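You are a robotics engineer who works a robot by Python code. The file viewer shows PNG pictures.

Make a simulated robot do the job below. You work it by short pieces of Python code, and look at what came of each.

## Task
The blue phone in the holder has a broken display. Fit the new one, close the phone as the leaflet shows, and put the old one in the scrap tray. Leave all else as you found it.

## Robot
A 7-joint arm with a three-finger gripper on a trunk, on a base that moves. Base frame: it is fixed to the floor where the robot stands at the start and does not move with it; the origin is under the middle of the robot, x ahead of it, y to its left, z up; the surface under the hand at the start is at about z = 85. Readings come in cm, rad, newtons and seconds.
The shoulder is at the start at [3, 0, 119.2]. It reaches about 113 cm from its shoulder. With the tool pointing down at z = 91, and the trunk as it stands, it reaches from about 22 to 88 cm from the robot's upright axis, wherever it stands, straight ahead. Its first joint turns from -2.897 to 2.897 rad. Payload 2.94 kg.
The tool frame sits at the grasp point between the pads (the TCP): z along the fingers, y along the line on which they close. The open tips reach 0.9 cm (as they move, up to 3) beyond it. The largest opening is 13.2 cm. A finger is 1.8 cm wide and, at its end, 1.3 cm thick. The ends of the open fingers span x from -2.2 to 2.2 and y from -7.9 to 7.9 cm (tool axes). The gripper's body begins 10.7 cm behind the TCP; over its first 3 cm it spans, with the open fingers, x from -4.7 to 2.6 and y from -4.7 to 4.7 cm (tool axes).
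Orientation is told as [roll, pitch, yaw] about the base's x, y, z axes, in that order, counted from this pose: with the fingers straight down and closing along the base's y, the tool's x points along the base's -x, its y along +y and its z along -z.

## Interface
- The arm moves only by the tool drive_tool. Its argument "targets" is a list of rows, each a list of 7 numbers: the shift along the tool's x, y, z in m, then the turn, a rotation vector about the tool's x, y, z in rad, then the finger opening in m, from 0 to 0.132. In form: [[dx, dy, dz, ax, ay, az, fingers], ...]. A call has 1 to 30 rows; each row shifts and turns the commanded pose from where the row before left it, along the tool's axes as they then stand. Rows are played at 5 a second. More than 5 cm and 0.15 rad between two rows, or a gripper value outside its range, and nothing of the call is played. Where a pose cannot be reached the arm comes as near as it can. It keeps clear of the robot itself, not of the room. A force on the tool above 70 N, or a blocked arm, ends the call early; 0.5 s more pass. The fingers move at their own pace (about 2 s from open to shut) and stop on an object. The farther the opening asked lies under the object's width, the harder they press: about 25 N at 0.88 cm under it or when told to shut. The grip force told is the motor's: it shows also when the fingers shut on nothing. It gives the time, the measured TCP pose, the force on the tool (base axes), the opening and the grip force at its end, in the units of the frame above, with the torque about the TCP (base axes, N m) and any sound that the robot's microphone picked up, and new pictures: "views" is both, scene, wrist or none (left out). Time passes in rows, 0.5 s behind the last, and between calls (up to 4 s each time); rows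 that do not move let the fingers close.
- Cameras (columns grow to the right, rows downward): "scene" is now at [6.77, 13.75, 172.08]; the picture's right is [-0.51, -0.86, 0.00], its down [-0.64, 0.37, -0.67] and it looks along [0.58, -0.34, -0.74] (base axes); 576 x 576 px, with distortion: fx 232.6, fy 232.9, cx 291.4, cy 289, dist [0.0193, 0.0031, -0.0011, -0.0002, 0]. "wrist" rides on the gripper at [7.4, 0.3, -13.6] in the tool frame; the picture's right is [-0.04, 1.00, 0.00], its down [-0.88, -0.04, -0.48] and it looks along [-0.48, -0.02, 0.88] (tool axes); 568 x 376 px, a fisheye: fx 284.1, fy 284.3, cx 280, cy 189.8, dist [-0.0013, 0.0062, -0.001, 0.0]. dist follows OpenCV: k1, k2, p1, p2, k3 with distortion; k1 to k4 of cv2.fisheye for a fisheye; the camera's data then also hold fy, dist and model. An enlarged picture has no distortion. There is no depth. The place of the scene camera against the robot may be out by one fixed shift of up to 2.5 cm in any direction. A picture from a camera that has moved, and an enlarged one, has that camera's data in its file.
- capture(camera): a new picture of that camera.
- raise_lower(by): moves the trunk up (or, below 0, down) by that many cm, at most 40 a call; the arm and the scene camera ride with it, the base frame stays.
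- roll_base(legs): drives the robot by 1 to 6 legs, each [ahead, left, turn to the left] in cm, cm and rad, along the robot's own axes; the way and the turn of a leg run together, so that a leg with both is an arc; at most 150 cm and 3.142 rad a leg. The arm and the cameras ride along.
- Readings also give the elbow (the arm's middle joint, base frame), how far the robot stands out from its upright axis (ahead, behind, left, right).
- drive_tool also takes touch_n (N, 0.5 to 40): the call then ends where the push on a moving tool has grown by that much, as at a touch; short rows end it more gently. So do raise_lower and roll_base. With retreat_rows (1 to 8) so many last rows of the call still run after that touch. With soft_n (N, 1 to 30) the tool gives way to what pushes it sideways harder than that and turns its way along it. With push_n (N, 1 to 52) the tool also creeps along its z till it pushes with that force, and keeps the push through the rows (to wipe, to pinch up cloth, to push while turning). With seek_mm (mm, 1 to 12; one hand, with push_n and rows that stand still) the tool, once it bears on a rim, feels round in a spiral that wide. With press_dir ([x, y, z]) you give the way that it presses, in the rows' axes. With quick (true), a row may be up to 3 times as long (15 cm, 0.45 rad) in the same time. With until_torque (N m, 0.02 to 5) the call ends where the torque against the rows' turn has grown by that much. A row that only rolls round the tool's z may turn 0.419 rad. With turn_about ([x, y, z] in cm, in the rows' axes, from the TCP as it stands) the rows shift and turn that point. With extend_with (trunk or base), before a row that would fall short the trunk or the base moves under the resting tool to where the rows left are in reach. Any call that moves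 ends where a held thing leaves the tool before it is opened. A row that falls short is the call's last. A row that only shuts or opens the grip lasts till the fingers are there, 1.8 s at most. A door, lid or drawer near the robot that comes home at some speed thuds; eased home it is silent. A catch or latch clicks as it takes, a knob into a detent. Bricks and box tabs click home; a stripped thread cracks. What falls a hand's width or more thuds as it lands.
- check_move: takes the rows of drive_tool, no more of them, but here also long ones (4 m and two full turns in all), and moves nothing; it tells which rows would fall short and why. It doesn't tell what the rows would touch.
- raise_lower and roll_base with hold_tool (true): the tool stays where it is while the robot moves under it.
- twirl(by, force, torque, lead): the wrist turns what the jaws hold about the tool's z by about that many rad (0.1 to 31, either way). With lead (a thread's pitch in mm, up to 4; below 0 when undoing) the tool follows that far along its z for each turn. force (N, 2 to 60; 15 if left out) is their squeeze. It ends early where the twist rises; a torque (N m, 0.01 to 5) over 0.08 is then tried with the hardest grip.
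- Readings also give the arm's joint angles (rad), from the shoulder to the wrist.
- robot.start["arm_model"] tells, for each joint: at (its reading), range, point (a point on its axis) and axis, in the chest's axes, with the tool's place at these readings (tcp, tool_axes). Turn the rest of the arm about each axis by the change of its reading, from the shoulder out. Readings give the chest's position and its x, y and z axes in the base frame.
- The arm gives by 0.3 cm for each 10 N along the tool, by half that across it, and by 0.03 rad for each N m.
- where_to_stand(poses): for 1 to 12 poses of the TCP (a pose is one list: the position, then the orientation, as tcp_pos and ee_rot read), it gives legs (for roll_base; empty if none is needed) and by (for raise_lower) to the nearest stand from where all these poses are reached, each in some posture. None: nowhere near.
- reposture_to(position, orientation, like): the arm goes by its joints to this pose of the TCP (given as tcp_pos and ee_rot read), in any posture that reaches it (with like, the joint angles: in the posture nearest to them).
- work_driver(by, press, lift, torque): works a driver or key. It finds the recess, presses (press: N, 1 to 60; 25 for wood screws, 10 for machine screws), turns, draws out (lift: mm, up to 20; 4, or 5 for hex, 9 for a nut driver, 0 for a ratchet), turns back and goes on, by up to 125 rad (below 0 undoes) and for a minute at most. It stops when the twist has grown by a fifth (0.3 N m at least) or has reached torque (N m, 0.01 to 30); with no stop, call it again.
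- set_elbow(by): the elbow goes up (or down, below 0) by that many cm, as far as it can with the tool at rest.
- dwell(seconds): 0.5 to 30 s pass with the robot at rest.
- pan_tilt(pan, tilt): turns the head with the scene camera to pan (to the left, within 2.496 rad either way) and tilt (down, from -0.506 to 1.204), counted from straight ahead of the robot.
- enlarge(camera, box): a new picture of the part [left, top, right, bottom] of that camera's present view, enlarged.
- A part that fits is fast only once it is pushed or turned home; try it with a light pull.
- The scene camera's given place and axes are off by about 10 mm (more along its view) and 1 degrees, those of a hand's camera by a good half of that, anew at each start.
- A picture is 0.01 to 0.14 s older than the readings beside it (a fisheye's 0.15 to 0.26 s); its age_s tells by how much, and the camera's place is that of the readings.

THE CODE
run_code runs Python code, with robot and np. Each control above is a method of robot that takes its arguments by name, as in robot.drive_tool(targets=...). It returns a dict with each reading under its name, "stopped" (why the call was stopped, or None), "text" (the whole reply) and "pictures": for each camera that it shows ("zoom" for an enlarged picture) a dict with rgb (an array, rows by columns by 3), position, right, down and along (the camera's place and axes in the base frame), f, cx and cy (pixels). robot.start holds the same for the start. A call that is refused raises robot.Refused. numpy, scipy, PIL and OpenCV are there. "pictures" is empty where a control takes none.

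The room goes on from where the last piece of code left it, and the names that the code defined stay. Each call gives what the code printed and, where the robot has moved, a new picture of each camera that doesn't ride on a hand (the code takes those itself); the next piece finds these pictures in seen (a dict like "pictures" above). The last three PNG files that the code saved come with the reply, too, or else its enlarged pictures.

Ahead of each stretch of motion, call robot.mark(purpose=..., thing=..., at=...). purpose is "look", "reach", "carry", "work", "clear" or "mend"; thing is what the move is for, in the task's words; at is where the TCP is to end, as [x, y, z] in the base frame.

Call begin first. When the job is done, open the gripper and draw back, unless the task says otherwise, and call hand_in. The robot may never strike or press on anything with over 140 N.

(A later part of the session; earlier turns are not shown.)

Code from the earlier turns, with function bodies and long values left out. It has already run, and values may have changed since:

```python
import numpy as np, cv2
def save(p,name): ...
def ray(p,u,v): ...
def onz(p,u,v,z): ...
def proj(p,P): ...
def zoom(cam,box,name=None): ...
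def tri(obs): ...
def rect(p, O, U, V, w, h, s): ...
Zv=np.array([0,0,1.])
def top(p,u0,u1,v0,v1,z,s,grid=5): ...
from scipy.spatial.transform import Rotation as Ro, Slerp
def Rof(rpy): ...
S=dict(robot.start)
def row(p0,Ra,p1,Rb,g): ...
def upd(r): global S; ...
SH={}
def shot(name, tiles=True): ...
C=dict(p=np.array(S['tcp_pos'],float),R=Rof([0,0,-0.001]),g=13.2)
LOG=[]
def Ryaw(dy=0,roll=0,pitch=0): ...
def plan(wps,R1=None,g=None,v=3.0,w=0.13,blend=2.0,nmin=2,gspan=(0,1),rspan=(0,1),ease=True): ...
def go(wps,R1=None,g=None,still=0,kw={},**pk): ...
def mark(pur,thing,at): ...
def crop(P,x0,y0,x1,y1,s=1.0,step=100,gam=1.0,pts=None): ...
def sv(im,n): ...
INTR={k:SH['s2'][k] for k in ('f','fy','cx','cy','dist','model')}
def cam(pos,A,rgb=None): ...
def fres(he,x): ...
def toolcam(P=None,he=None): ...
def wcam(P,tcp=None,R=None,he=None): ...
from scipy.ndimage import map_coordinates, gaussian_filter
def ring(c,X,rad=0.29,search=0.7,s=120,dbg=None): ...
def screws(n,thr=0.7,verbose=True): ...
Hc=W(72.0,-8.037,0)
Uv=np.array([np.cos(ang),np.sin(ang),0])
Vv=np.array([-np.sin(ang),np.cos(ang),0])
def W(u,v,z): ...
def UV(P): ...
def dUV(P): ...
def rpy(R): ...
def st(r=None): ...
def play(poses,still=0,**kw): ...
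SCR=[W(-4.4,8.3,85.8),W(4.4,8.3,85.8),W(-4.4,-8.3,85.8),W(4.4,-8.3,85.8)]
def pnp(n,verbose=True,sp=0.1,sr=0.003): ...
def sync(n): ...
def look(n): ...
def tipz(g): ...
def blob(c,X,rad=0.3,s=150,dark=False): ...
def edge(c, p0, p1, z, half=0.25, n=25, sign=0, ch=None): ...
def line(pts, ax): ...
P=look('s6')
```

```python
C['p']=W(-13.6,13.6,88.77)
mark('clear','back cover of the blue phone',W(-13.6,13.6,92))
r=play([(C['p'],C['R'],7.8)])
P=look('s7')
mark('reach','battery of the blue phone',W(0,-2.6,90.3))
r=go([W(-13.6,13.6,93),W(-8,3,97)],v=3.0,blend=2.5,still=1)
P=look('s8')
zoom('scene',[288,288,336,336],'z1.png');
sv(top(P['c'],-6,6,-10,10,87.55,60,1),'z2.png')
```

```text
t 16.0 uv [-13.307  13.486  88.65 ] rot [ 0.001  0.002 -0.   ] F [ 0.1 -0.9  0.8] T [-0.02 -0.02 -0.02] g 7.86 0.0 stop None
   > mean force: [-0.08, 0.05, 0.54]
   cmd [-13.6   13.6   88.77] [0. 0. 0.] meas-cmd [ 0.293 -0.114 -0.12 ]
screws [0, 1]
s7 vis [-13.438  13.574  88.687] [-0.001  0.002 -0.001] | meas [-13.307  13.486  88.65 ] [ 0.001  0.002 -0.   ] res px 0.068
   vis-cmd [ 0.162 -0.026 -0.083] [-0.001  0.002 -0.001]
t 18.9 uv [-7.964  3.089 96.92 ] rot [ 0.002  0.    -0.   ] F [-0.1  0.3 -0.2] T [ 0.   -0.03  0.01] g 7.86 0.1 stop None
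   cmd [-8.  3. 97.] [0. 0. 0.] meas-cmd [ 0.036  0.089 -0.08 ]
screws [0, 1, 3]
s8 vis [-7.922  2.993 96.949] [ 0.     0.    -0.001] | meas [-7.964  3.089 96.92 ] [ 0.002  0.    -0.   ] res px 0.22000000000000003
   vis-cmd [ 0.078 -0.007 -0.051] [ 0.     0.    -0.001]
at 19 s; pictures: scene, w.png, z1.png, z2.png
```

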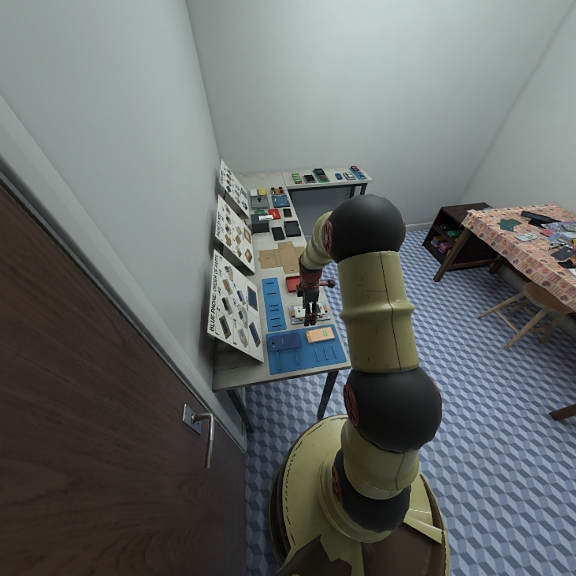

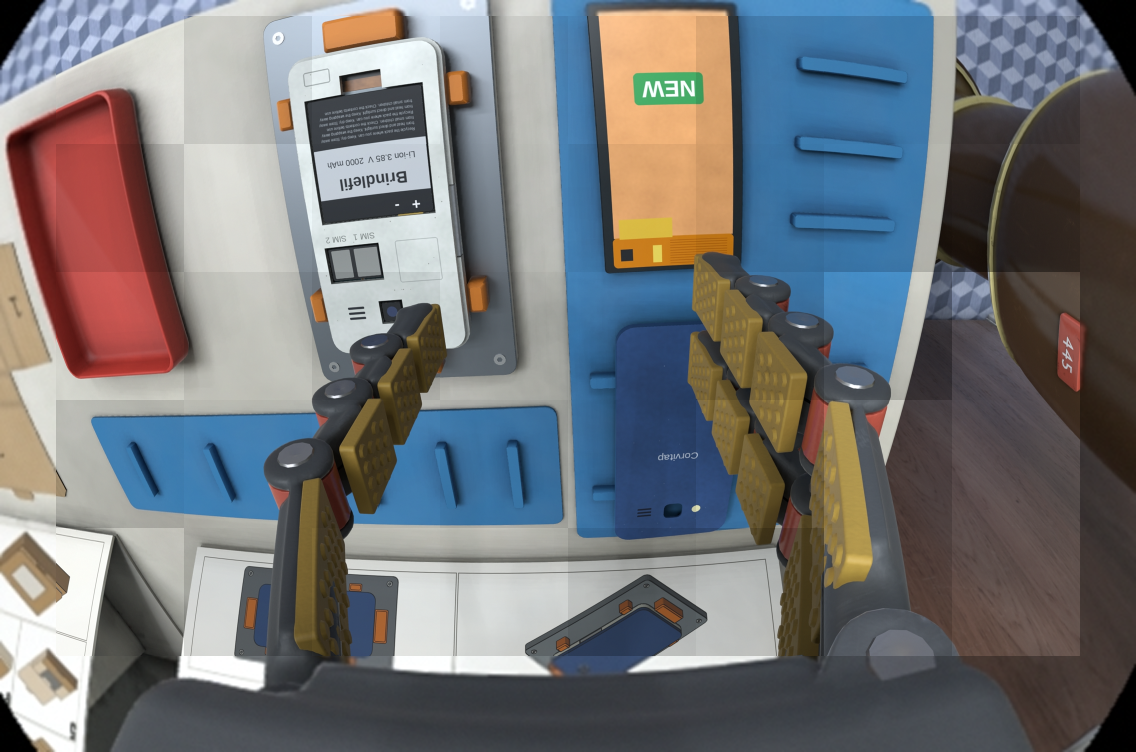

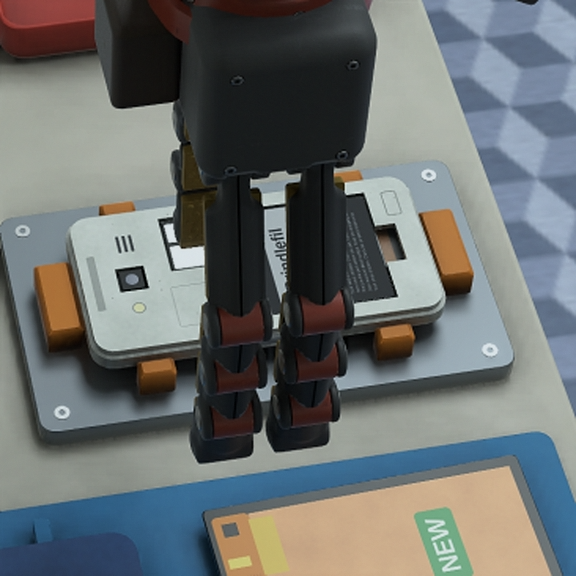

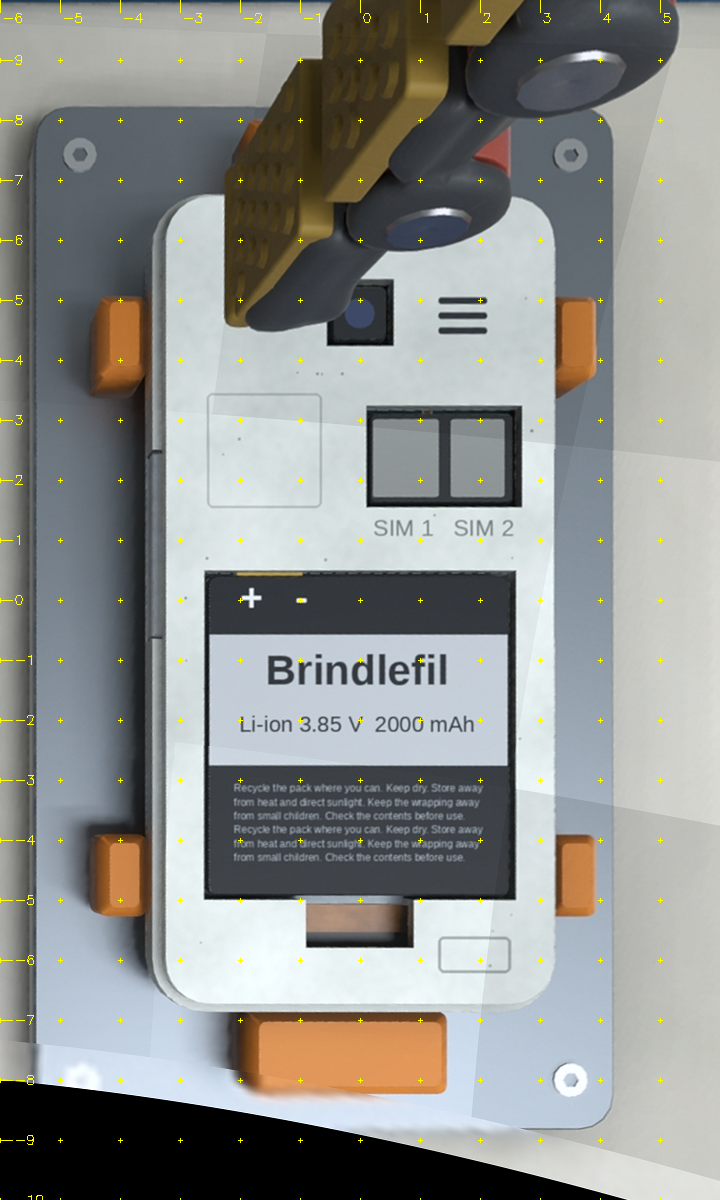

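```python
sv(crop(SH['s7'],150,40,800,700,2.0,gam=.7),'z1.png')
sv(crop(SH['s8'],860,80,1480,1080,1.5,gam=.7),'z2.png')
def disc(c,X,rad,s=150):
    O=np.array(X)-rad*Uv+rad*Vv
    im=rect(c,O,Uv,-Vv,2*rad,2*rad,s).astype(float); return im,O
for X in (W(-2.02,2.68,87.55),):
    obs=[(SH[n]['c'],*blob(SH[n]['c'],X,rad=.15,dark=True)) for n in ('s6','s7','s8')]
    Y,e=tri(obs); print(UV(Y),e)
def side(c,u,v0,v1,z0,z1,s,gam=.6):
    im=rect(c,W(u,v1,z1),-Vv,-Zv,v1-v0,z1-z0,s); im=(255*(im/255.)**gam).astype(np.uint8)
    for z in np.arange(np.ceil(z0*5)/5,z1,0.2):
        y=int(round((z1-z)*s)); cv2.line(im,(0,y),(10,y),(255,255,0),1); cv2.putText(im,'%.1f'%z,(12,y+4),0,0.4,(255,255,0),1)
        for v in np.arange(np.ceil(v0),v1): cv2.drawMarker(im,(int(round((v1-v)*s)),y),(255,255,0),cv2.MARKER_CROSS,3,1)
    for v in np.arange(np.ceil(v0),v1): cv2.putText(im,'%g'%v,(int((v1-v)*s),12),0,0.45,(255,255,0),1)
    return im
sv(np.vstack([side(SH[n]['c'],-3.4,-4,6,86.0,88.0,140) for n in ('s0','s1','s7','s8')]),'z3.png')
```

```text
[-2.012  2.695 87.549] [0.003, 0.003, 0.006]
at 19 s; pictures: z1.png, z2.png, z3.png
```

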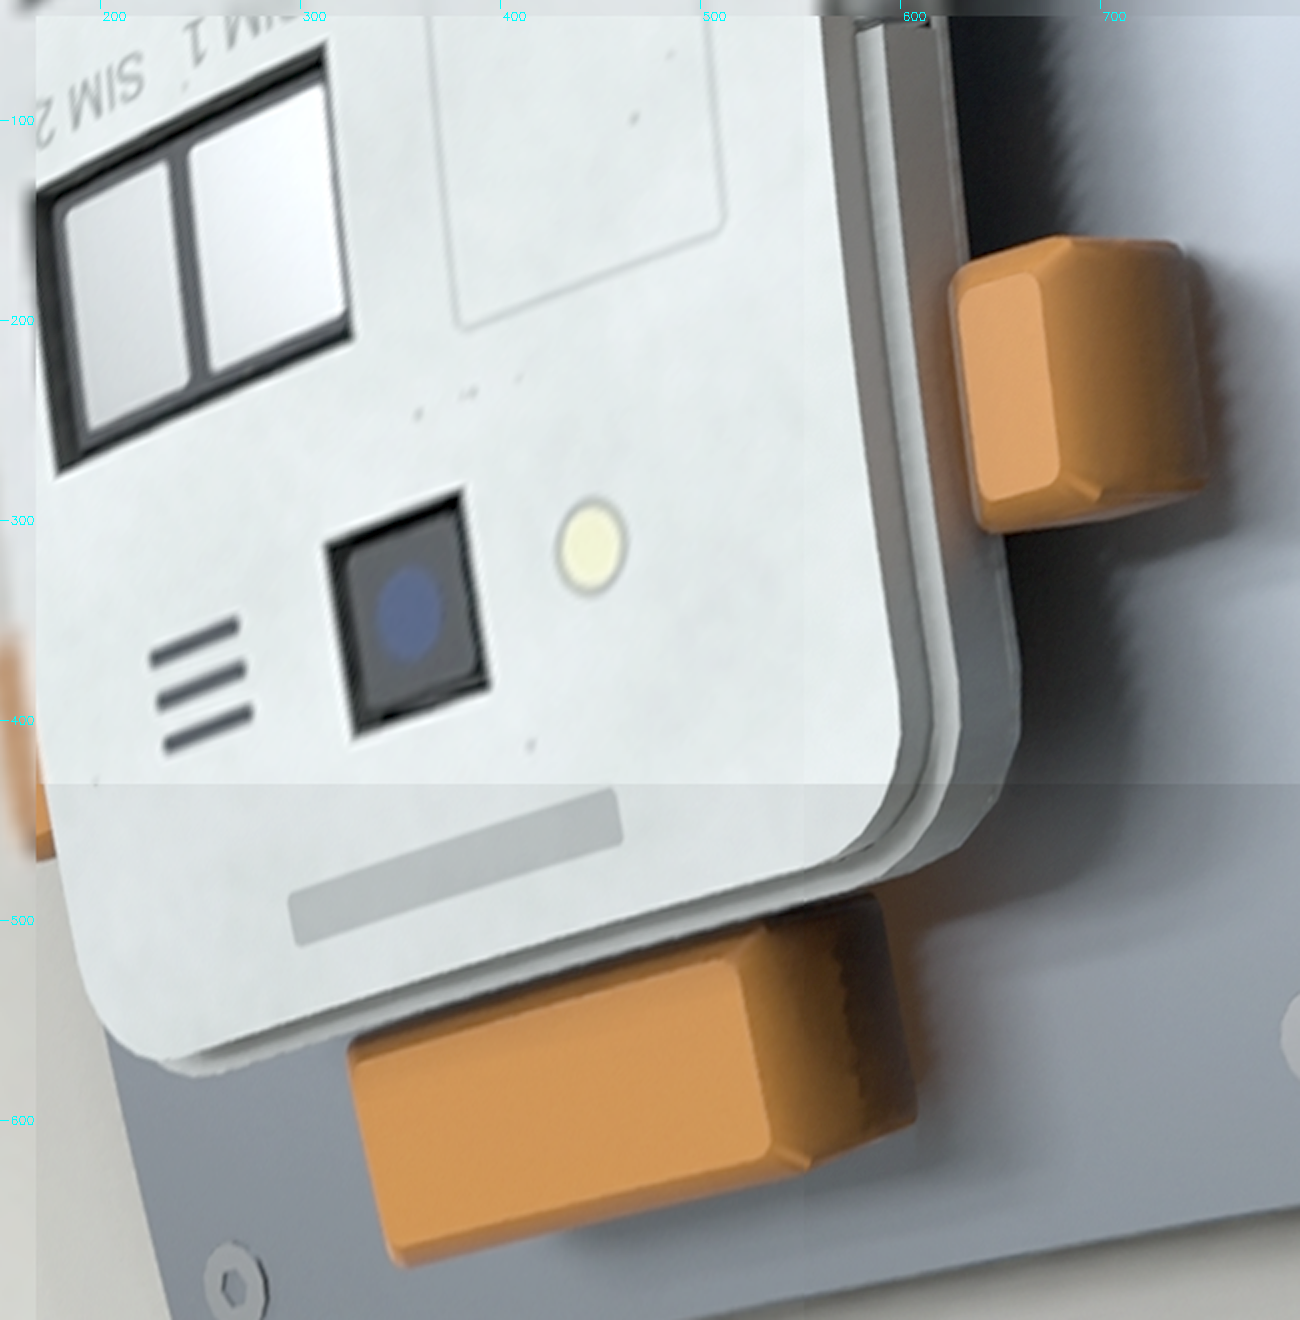

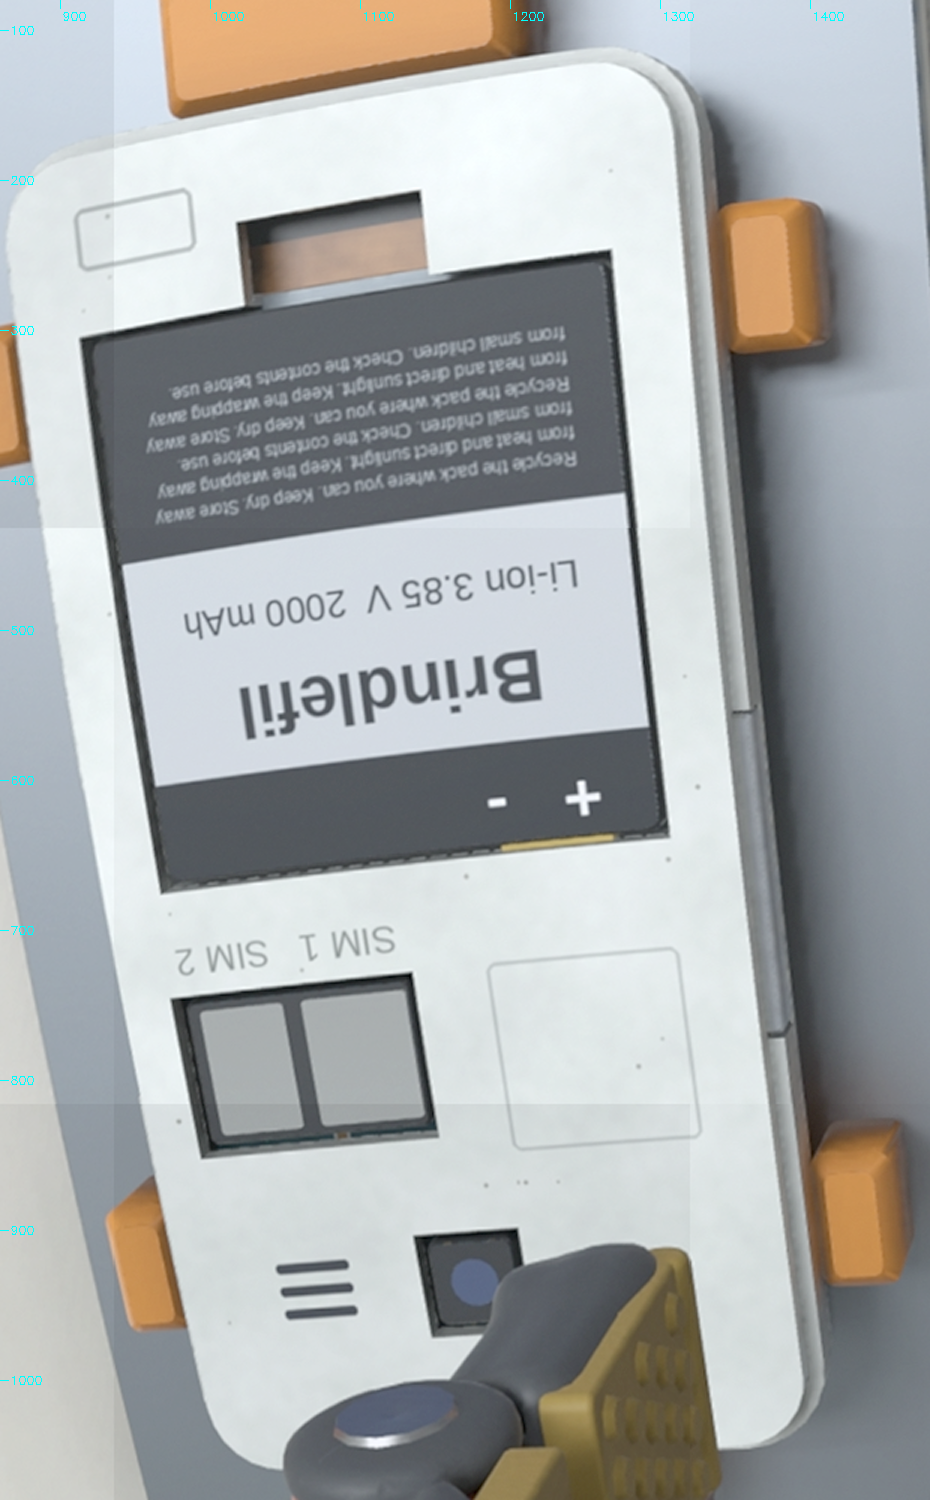

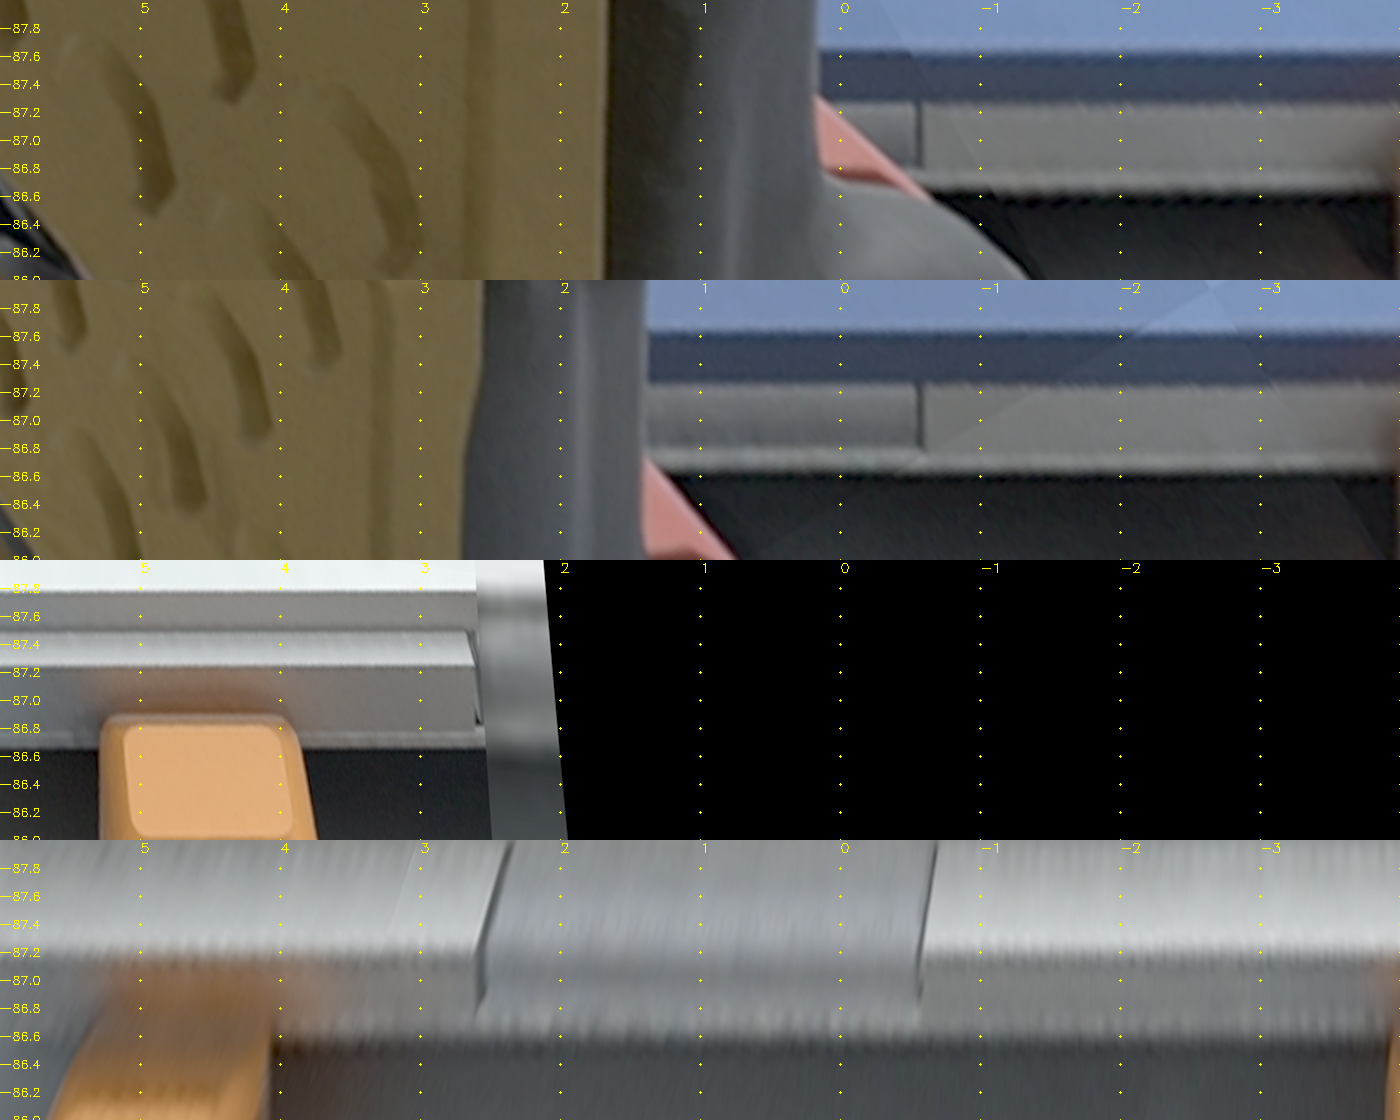

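```python
C['p']=C['p']+W(0.03,0,0)-W(0,0,0)
mark('reach','mid-frame with the battery',W(0,0,90.17))
r=go([W(0,0,94),W(0,0,90.15)],Ryaw(0),7.5,still=1,v=2.5,blend=3)
P=look('s9')
sv(top(P['c'],-6,6,-10,10,87.55,60,1),'z2.png')
c=P['c']
print(line(edge(c,(-3.25,-5),(-3.25,-2.5),87.55,half=.1),0),line(edge(c,(3.25,-5),(3.25,5),87.55,half=.1),0))
```

```text
t 20.9 uv [ 0.131 -0.107 89.96 ] rot [ 0.002  0.    -0.   ] F [-0.5  0.  -0.1] T [-0.02  0.   -0.02] g 7.5 0.0 stop None
   cmd [ 0.    0.   90.15] [0. 0. 0.] meas-cmd [ 0.131 -0.107 -0.19 ]
screws [0, 1, 2, 3]
s9 vis [ 0.057  0.079 90.067] [ 0.003  0.001 -0.001] | meas [ 0.131 -0.107 89.96 ] [ 0.002  0.    -0.   ] res px 0.188
   vis-cmd [ 0.057  0.079 -0.083] [ 0.003  0.001 -0.001]
[-3.238  0.   ] [ 3.331 -0.   ]
at 21 s; pictures: scene, w.png, z2.png
```

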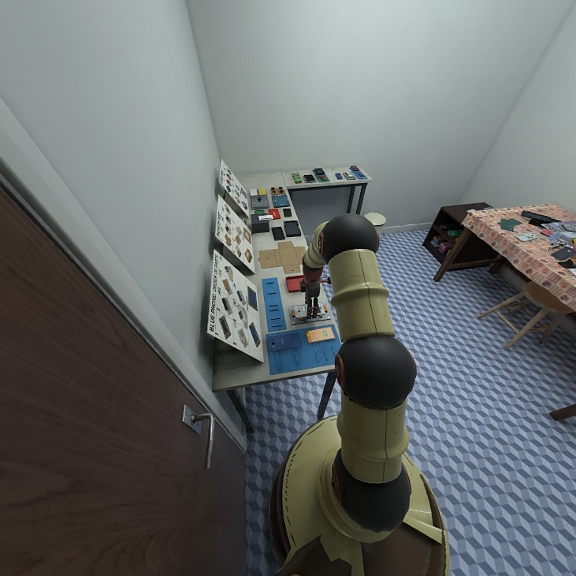

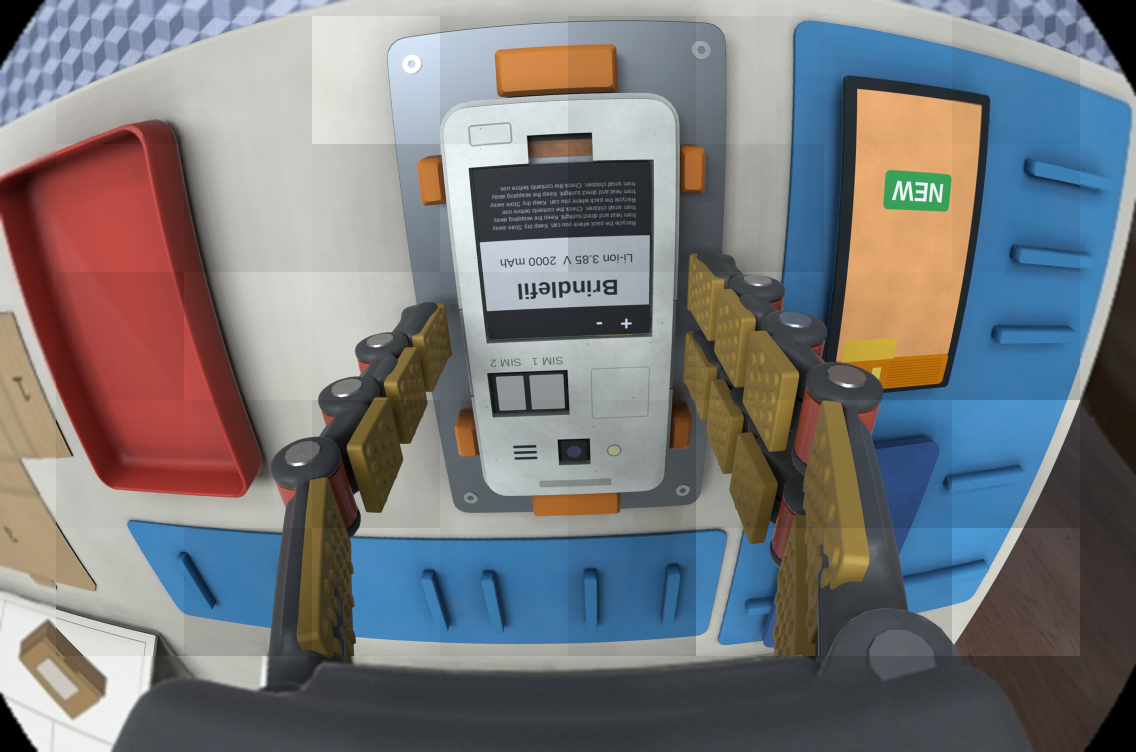

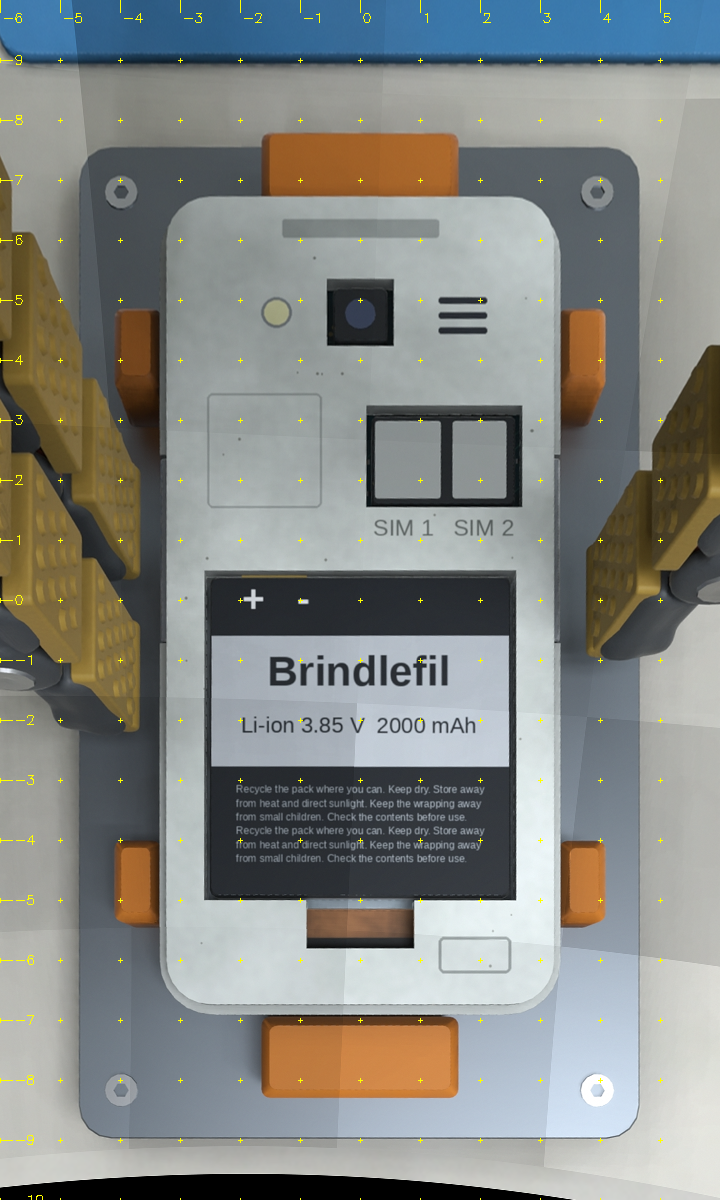

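```python
def quick(n,ids=(0,1,2,3)):
    # only the tiles round the holder's screws
    p=robot.capture(camera='wrist')['pictures']['wrist']; k=6; Hh,Ww=p['rgb'].shape[:2]
    P=dict(p); P.update(INTR); P['rgb']=cv2.resize(p['rgb'],(Ww*k,Hh*k),interpolation=cv2.INTER_CUBIC)
    P['tcp']=np.array(S['tcp_pos']); P['R']=Rof(S['ee_rot']); P['g']=S['gripper_width']
    K=np.array([[p['f'],0,p['cx']],[0,p['fy'],p['cy']],[0,0,1.]]); A=np.stack([p['right'],p['down'],p['along']])
    for i in ids:
        q0=proj(wcam(P),SCR[i])[0]/k
        if not(10<q0[0]<Ww-10 and 5<q0[1]<325): continue
        x0=int(np.clip(q0[0]-32,0,Ww-64)); y0=int(np.clip(q0[1]-32,0,Hh-64))
        l=min(max(x0-15,0),Ww-94); t=min(max(y0-15,0),Hh-94)
        q=zoom('wrist',[l,t,l+94,t+94])
        xs=(np.arange(x0*k,(x0+64)*k)+.5)/k-.5; ys=(np.arange(y0*k,(y0+64)*k)+.5)/k-.5
        nn=cv2.fisheye.undistortPoints(np.stack(np.meshgrid(xs,ys),-1).reshape(-1,1,2),K,np.array(p['dist'],float))[:,0]
        m=proj(q,q['position']+np.c_[nn,np.ones(len(nn))]@A).reshape(64*k,64*k,2).astype(np.float32)
        ok=(m[...,0]>1)&(m[...,1]>1)&(m[...,0]<q['rgb'].shape[1]-2)&(m[...,1]<q['rgb'].shape[0]-2)
        P['rgb'][y0*k:(y0+64)*k,x0*k:(x0+64)*k][ok]=cv2.remap(q['rgb'],m[...,0],m[...,1],cv2.INTER_CUBIC)[ok]
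    SH[n]=P; screws(n,verbose=False); print('screws',sorted(P['scr'])); pnp(n)
    print('   vis-cmd',dUV(P['tcpv']-C['p']),(rpy(P['Rv'])-rpy(C['R'])).round(4))
    sv(cv2.resize(P['rgb'],(284,188),interpolation=cv2.INTER_AREA),'w.png')
    return P
sync('s9')
r=play([(W(0,0.03,90.175),Ryaw(0),7.1)],still=1)
P=quick('s10')
```

```text
t 21.7 uv [ 0.025  0.055 90.16 ] rot [-0.003  0.001 -0.001] F [-0.4  0.3  0.7] T [-0.01 -0.02  0.  ] g 7.13 0.1 stop None
   cmd [-0.     0.03  90.175] [0. 0. 0.] meas-cmd [ 0.025  0.025 -0.015]
screws [0, 1, 2, 3]
s10 vis [-0.064 -0.021 90.264] [-0.004  0.001 -0.001] | meas [ 0.025  0.055 90.16 ] [-0.003  0.001 -0.001] res px 0.11599999999999999
   vis-cmd [-0.064 -0.051  0.089] [-0.004  0.001 -0.001]
at 22 s; pictures: scene, w.png
```

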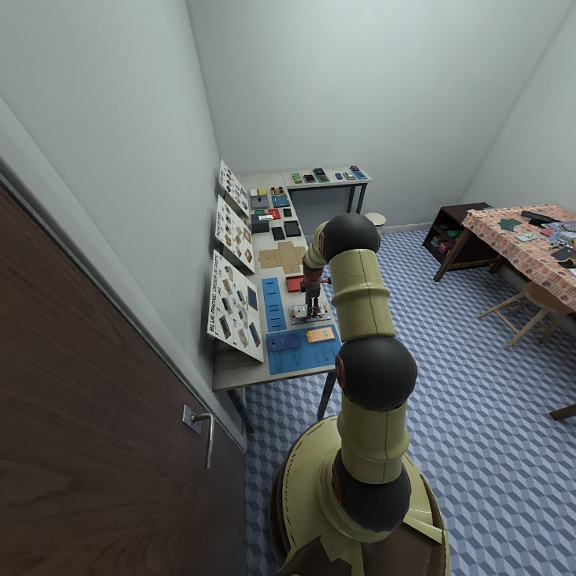

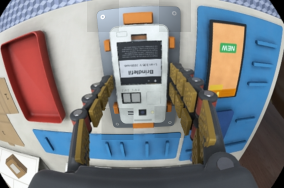

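```python
sync('s10')
r=play([(W(-0.03,0.0,90.21),Ryaw(0,roll=-0.002),5.6)],still=3)
P=look('s11')
sv(np.hstack([crop(P,1000,700,1500,1300,1.2,gam=.8),crop(P,1950,700,2450,1300,1.2,gam=.8)]),'z2.png')
```

```text
t 22.6 uv [ 0.029 -0.147 90.04 ] rot [-0.001  0.001 -0.001] F [-0.6  0.7  0.2] T [-0.02  0.01  0.  ] g 6.77 25.2 stop None
   > mean force: [-0.1, -0.07, 0.18]
   cmd [-0.03  0.   90.21] [-0.002  0.    -0.   ] meas-cmd [ 0.059 -0.147 -0.17 ]
screws [0, 1, 2, 3]
s11 vis [-0.021 -0.06  90.138] [-0.002  0.001 -0.001] | meas [ 0.029 -0.147 90.04 ] [-0.001  0.001 -0.001] res px 0.15200000000000002
   vis-cmd [ 0.009 -0.06  -0.072] [ 0.     0.001 -0.001]
at 23 s; pictures: scene, w.png, z2.png
```

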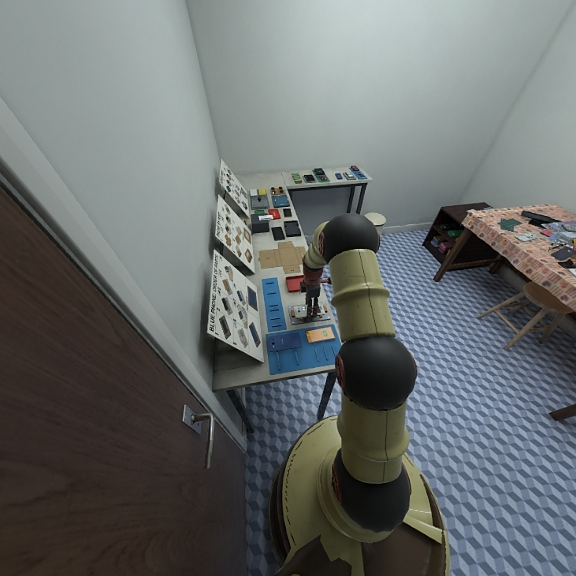

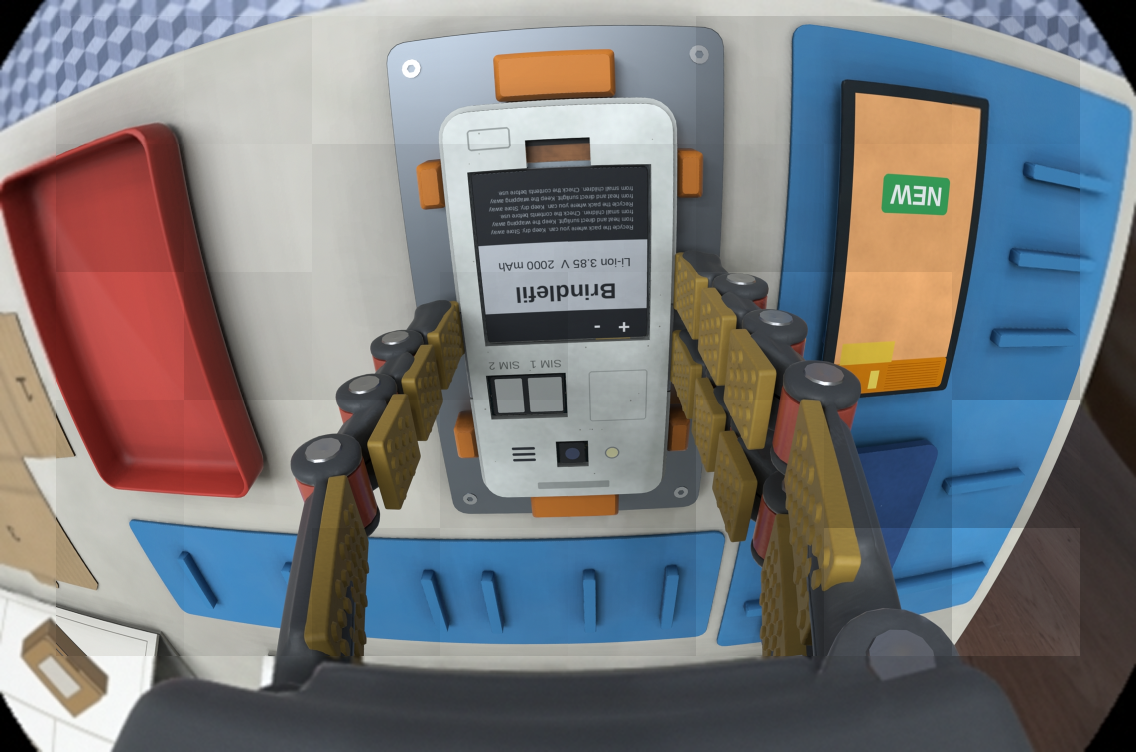

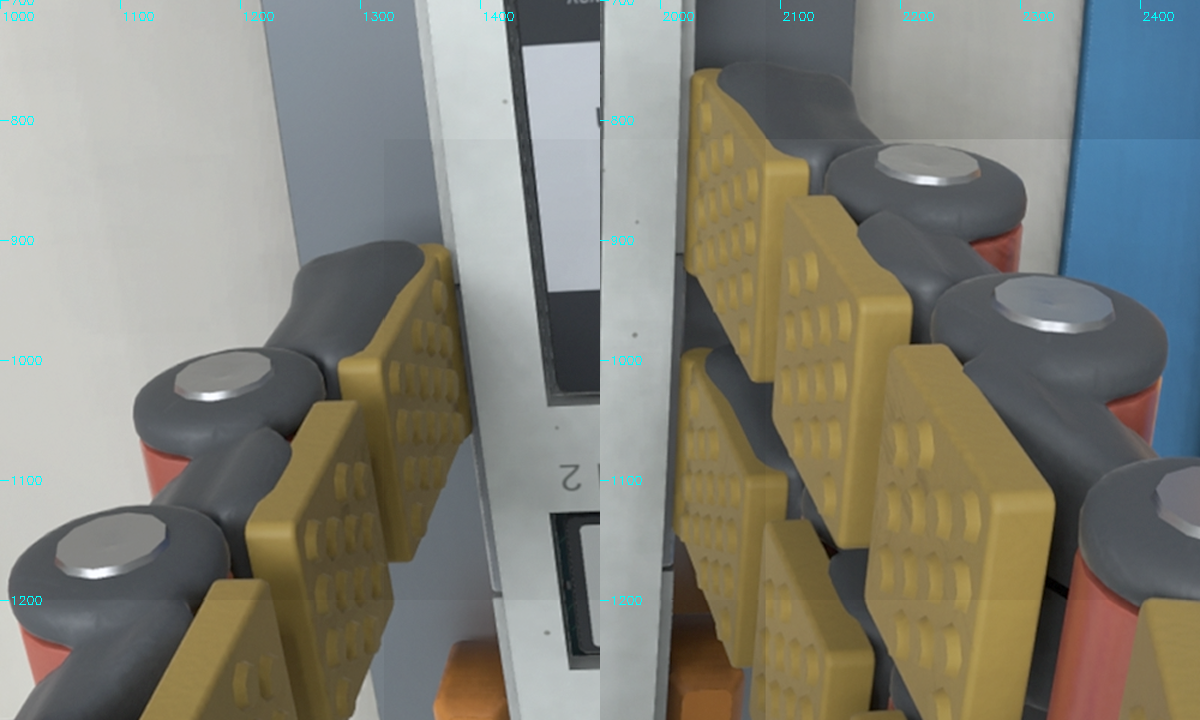

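```python
mark('mend','mid-frame with the battery',W(0,0,90.24))
r=play([(C['p'],C['R'],7.1),(W(-0.02,0.0,90.27),Ryaw(0,roll=-0.001),7.1)],still=1)
P=quick('s12')
for l in LOG: print(l[0],l[3]['joint angles'],l[3]['chest position'],l[3]['robot x, y, heading'],l[3]['trunk travel left (down, up)'])
```

```text
t 24.2 uv [ 0.011 -0.047 90.26 ] rot [-0.001  0.001 -0.001] F [-0.6  0.5  1. ] T [ 0.01  0.01 -0.02] g 7.11 0.0 stop None
   cmd [-0.02 -0.   90.27] [-0.001  0.    -0.   ] meas-cmd [ 0.031 -0.047 -0.01 ]
screws [0, 1, 2, 3]
s12 vis [ 0.002 -0.057 90.22 ] [-0.001 -0.    -0.001] | meas [ 0.011 -0.047 90.26 ] [-0.001  0.001 -0.001] res px 0.036
   vis-cmd [ 0.022 -0.057 -0.05 ] [ 0.    -0.    -0.001]
5.5 [0.449, 0.433, 0.412, 1.527, 0.005, 0.766, -1.653] [5.51, -5.16, 119.16] [4.98, -5.04, -0.001] [-25.5, 28.5]
7.2 [0.456, 0.562, 0.442, 1.449, -0.002, 0.684, -1.658] [5.55, -5.18, 119.16] [4.98, -5.03, -0.001] [-25.5, 28.5]
9.0 [0.457, 0.565, 0.44, 1.443, 0.0, 0.689, -1.653] [5.52, -5.15, 119.17] [4.98, -5.03, -0.001] [-25.5, 28.5]
10.8 [0.456, 0.532, 0.426, 1.456, 0.0, 0.724, -1.651] [5.55, -5.19, 119.16] [4.98, -5.04, -0.001] [-25.5, 28.5]
13.7 [0.204, 0.318, 0.581, 1.766, 0.0, 0.475, -1.4] [5.46, -4.94, 119.06] [4.98, -5.03, -0.001] [-25.5, 28.5]
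15.2 [0.204, 0.325, 0.586, 1.765, 0.0, 0.463, -1.4] [5.44, -4.93, 119.06] [4.98, -5.04, -0.001] [-25.5, 28.5]
16.0 [0.206, 0.326, 0.586, 1.763, -0.002, 0.464, -1.4] [5.46, -4.94, 119.06] [4.98, -5.04, -0.001] [-25.5, 28.5]
18.9 [0.412, 0.298, 0.482, 1.679, 0.0, 0.679, -1.607] [5.4, -5.05, 119.06] [4.98, -5.04, -0.001] [-25.5, 28.5]
20.9 [0.456, 0.56, 0.456, 1.431, 0.0, 0.691, -1.651] [5.6, -5.18, 119.0] [4.98, -5.03, -0.001] [-25.5, 28.5]
21.7 [0.456, 0.552, 0.459, 1.44, 0.002, 0.682, -1.653] [5.58, -5.17, 119.0] [4.98, -5.04, -0.001] [-25.5, 28.5]
22.6 [0.457, 0.555, 0.457, 1.436, 0.002, 0.684, -1.653] [5.59, -5.18, 119.0] [4.98, -5.04, -0.001] [-25.5, 28.5]
24.2 [0.456, 0.555, 0.457, 1.436, 0.002, 0.688, -1.653] [5.59, -5.17, 119.0] [4.98, -5.04, -0.001] [-25.5, 28.5]
at 24 s; pictures: scene, w.png
```

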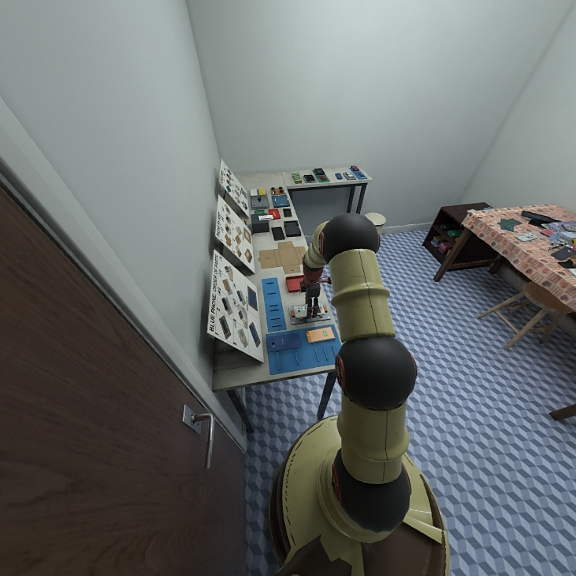

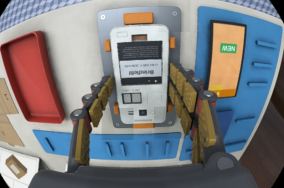

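```python
mark('reach','mid-frame with the battery',W(0,0,90.22))
r=play([(C['p'],C['R'],5.6)])
P=look('s13')
sv(np.hstack([crop(P,1000,700,1500,1300,1.2,gam=.8),crop(P,1950,700,2450,1300,1.2,gam=.8)]),'w.png')
```

```text
t 25.6 uv [ 0.013 -0.078 90.3  ] rot [ 0.001  0.    -0.002] F [-1.7 -0.6  2.6] T [ 0.01 -0.02 -0.03] g 6.43 24.3 stop None
   > mean force: [-0.8, -0.02, 1.05]
   cmd [-0.02 -0.   90.27] [-0.001  0.    -0.   ] meas-cmd [ 0.033 -0.078  0.03 ]
screws [0, 1, 2, 3]
s13 vis [-0.008 -0.053 90.321] [ 0.001  0.    -0.001] | meas [ 0.013 -0.078 90.3  ] [ 0.001  0.    -0.002] res px 0.068
   vis-cmd [ 0.012 -0.053  0.051] [ 0.002  0.    -0.001]
at 26 s; pictures: scene, w.png
```

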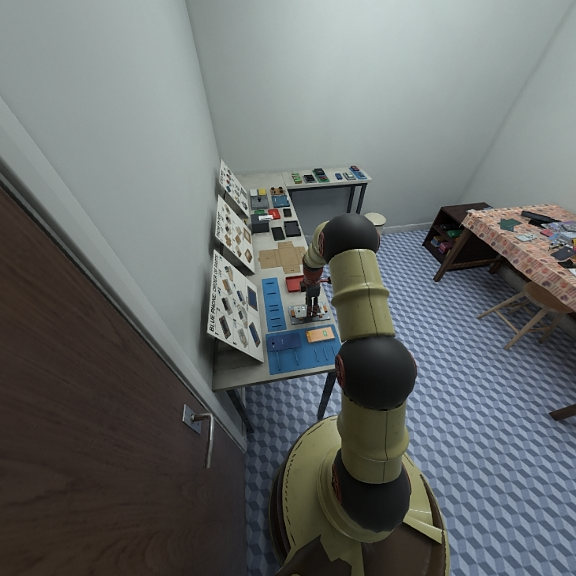

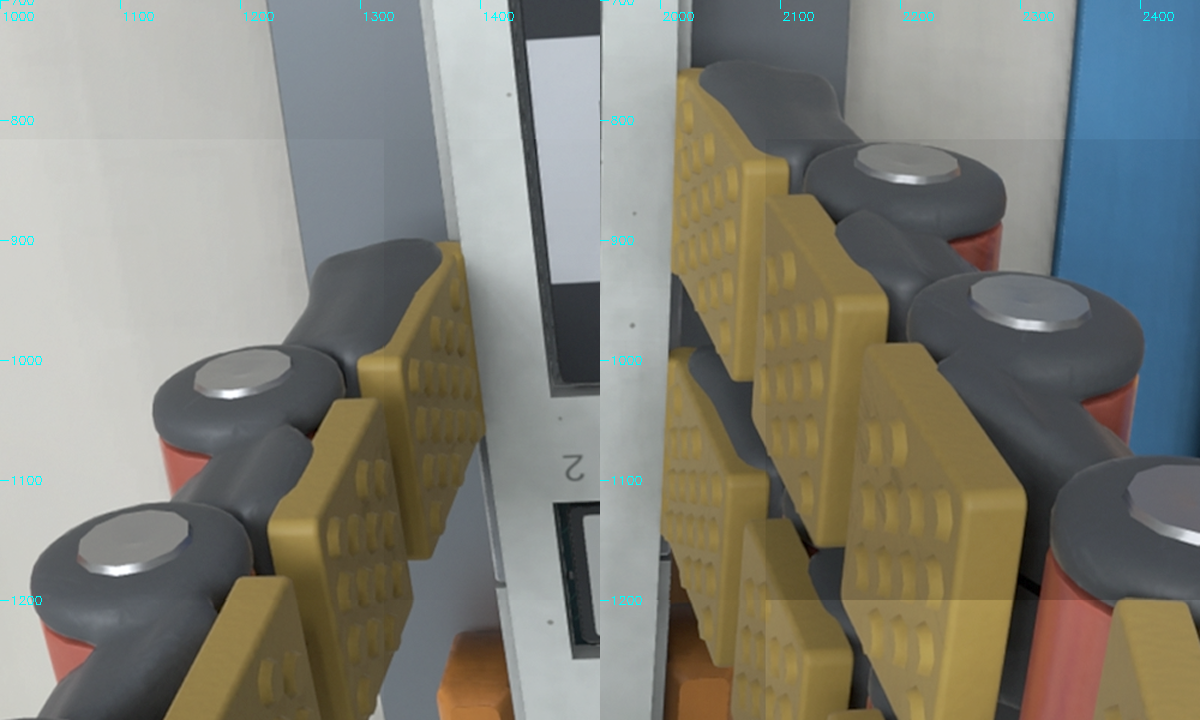

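```python
mark('work','mid-frame with the battery',W(0,0,92.2))
r=go([W(-0.02,0,92.0)],g=5.6,v=0.4,still=1,kw=dict(touch_n=30))
P=look('s14')
zoom('scene',[288,288,336,336],'z1.png');
```

```text
t 27.4 uv [ 0.047 -0.248 92.01 ] rot [ 0.002 -0.002 -0.002] F [-0.3 -0.3  0.2] T [0.   0.   0.02] g 6.43 24.3 stop None
   > heard: pop
   cmd [-0.02 -0.   92.  ] [-0.001  0.    -0.   ] meas-cmd [ 0.067 -0.248  0.01 ]
screws [0, 1, 2, 3]
s14 vis [-0.059 -0.059 91.896] [ 0.002 -0.001 -0.001] | meas [ 0.047 -0.248 92.01 ] [ 0.002 -0.002 -0.002] res px 0.12
   vis-cmd [-0.039 -0.059 -0.104] [ 0.003 -0.001 -0.001]
at 27 s; pictures: scene, w.png, z1.png
```

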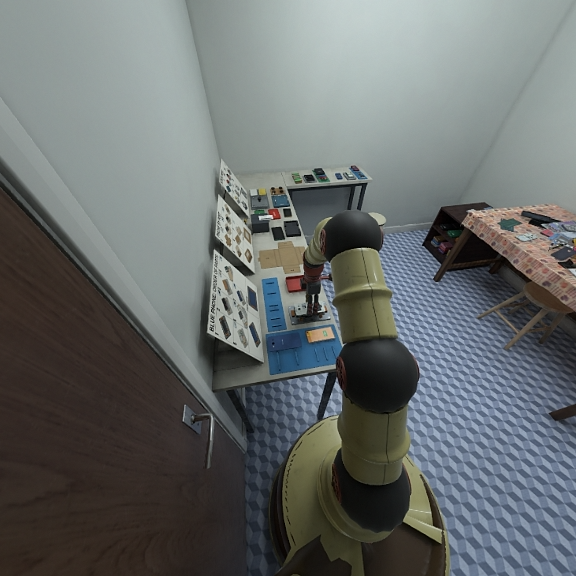

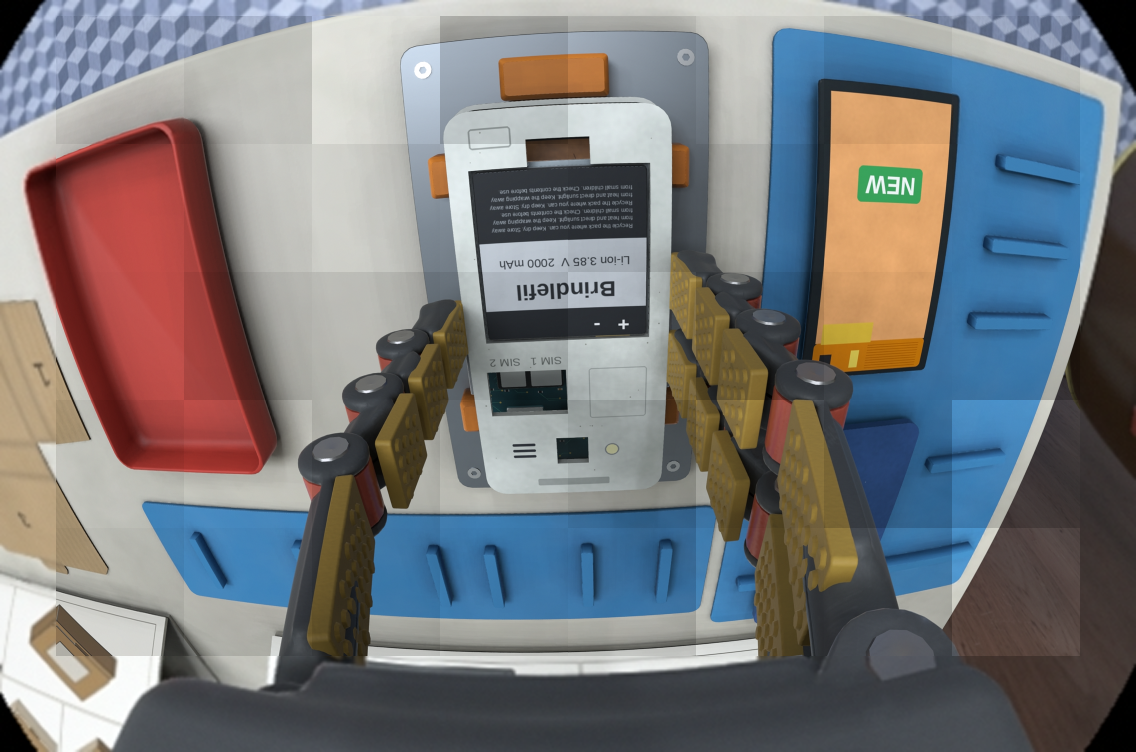

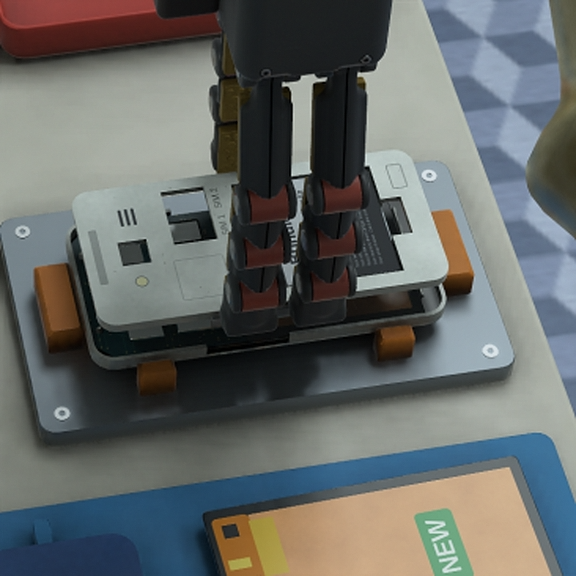

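```python
def planepose(cref,ccur,z,box,x0=None,s=40,mask=None,show=None,blurs=(4,2,1),prior=None):
    # rigid motion (du,dv,dz,ru,rv,rz about the box centre) of a flat part seen in cref at height z, as seen in ccur
    u0,u1,v0,v1=box; uu,vv=np.meshgrid(np.arange(u0,u1,1/s),np.arange(v1,v0,-1/s))
    cen=np.array([(u0+u1)/2,(v0+v1)/2,z]); L=np.stack([uu-cen[0],vv-cen[1],0*uu],-1).reshape(-1,3); B=np.stack([Uv,Vv,Zv])
    def samp(c,g,x):
        Q=Ro.from_rotvec(x[3:]).apply(L)+cen+x[:3]
        q=proj(c,Hc+Q@B)
        return map_coordinates(g,[q[:,1],q[:,0]],order=1).reshape(uu.shape)
    def gray(c): return np.log(cv2.GaussianBlur(c['rgb'].astype(np.float32).mean(2),(0,0),1.0)+25)
    g0,g1=gray(cref),gray(ccur); m=np.ones(uu.shape,bool) if mask is None else mask(uu,vv)
    x=np.zeros(6) if x0 is None else np.array(x0,float); I0=samp(cref,g0,np.zeros(6))
    for b in blurs:
        def ft(I): return cv2.GaussianBlur(I,(0,0),b)-cv2.GaussianBlur(I,(0,0),b*2)
        F0=ft(I0)
        def f(x):
            r=(ft(samp(ccur,g1,x))-F0)[m]; return r
        for it in range(7):
            r=f(x); J=np.stack([(f(x+d)-f(x-d))/(2*d.sum()) for d in np.diag([.006,.006,.02,.003,.003,.001])],1)
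            sg=max(3*np.median(np.abs(r)),0.02); w=1/(1+(r/sg)**2)
            Hh=J.T@(J*w[:,None]); gr=J.T@(w*r)
            if prior is not None:
                Pw=np.diag(prior)*Hh[0,0]; Hh=Hh+Pw; gr=gr+Pw@(x-np.array(x0,float))
            dx=-np.linalg.solve(Hh,gr); x=x+dx
            if np.abs(dx).max()<3e-4: break
    F1=ft(samp(ccur,g1,x)); cc=np.corrcoef(F0[m],F1[m])[0,1]
    if show: sv(np.clip(128+np.stack([F0,F1,F1],-1)*m[...,None]*900,0,255).astype(np.uint8),show)
    return x,round(cc,3)
def asif(n,ref): return wcam(SH[n],SH[ref]['tcpv'],SH[ref]['Rv'])
MB=(-2.95,2.95,-6.45,6.45)
def mmask(u,v): return ~((abs(u)<2.5)&(v>-4.9)&(v<.4))&~((u>0)&(u<2.85)&(v>1.45)&(v<3.4))&~((abs(u)<.75)&(v>4.1)&(v<5.5))&~((abs(u)<1.05)&(v>-5.95)&(v<-4.8))
print(planepose(SH['s13']['c'],asif('s14','s13'),87.55,MB,mask=mmask))
sv(np.hstack([top(SH[n]['c'],-27.5,-17,8,19,85.8,40,1) for n in ('s0','s1','s7','s14')]),'z1.png')
```

```text
(array([ 0.002, -0.006, -0.009,  0.   , -0.   ,  0.001]), np.float64(0.994))
at 27 s; pictures: z1.png
```

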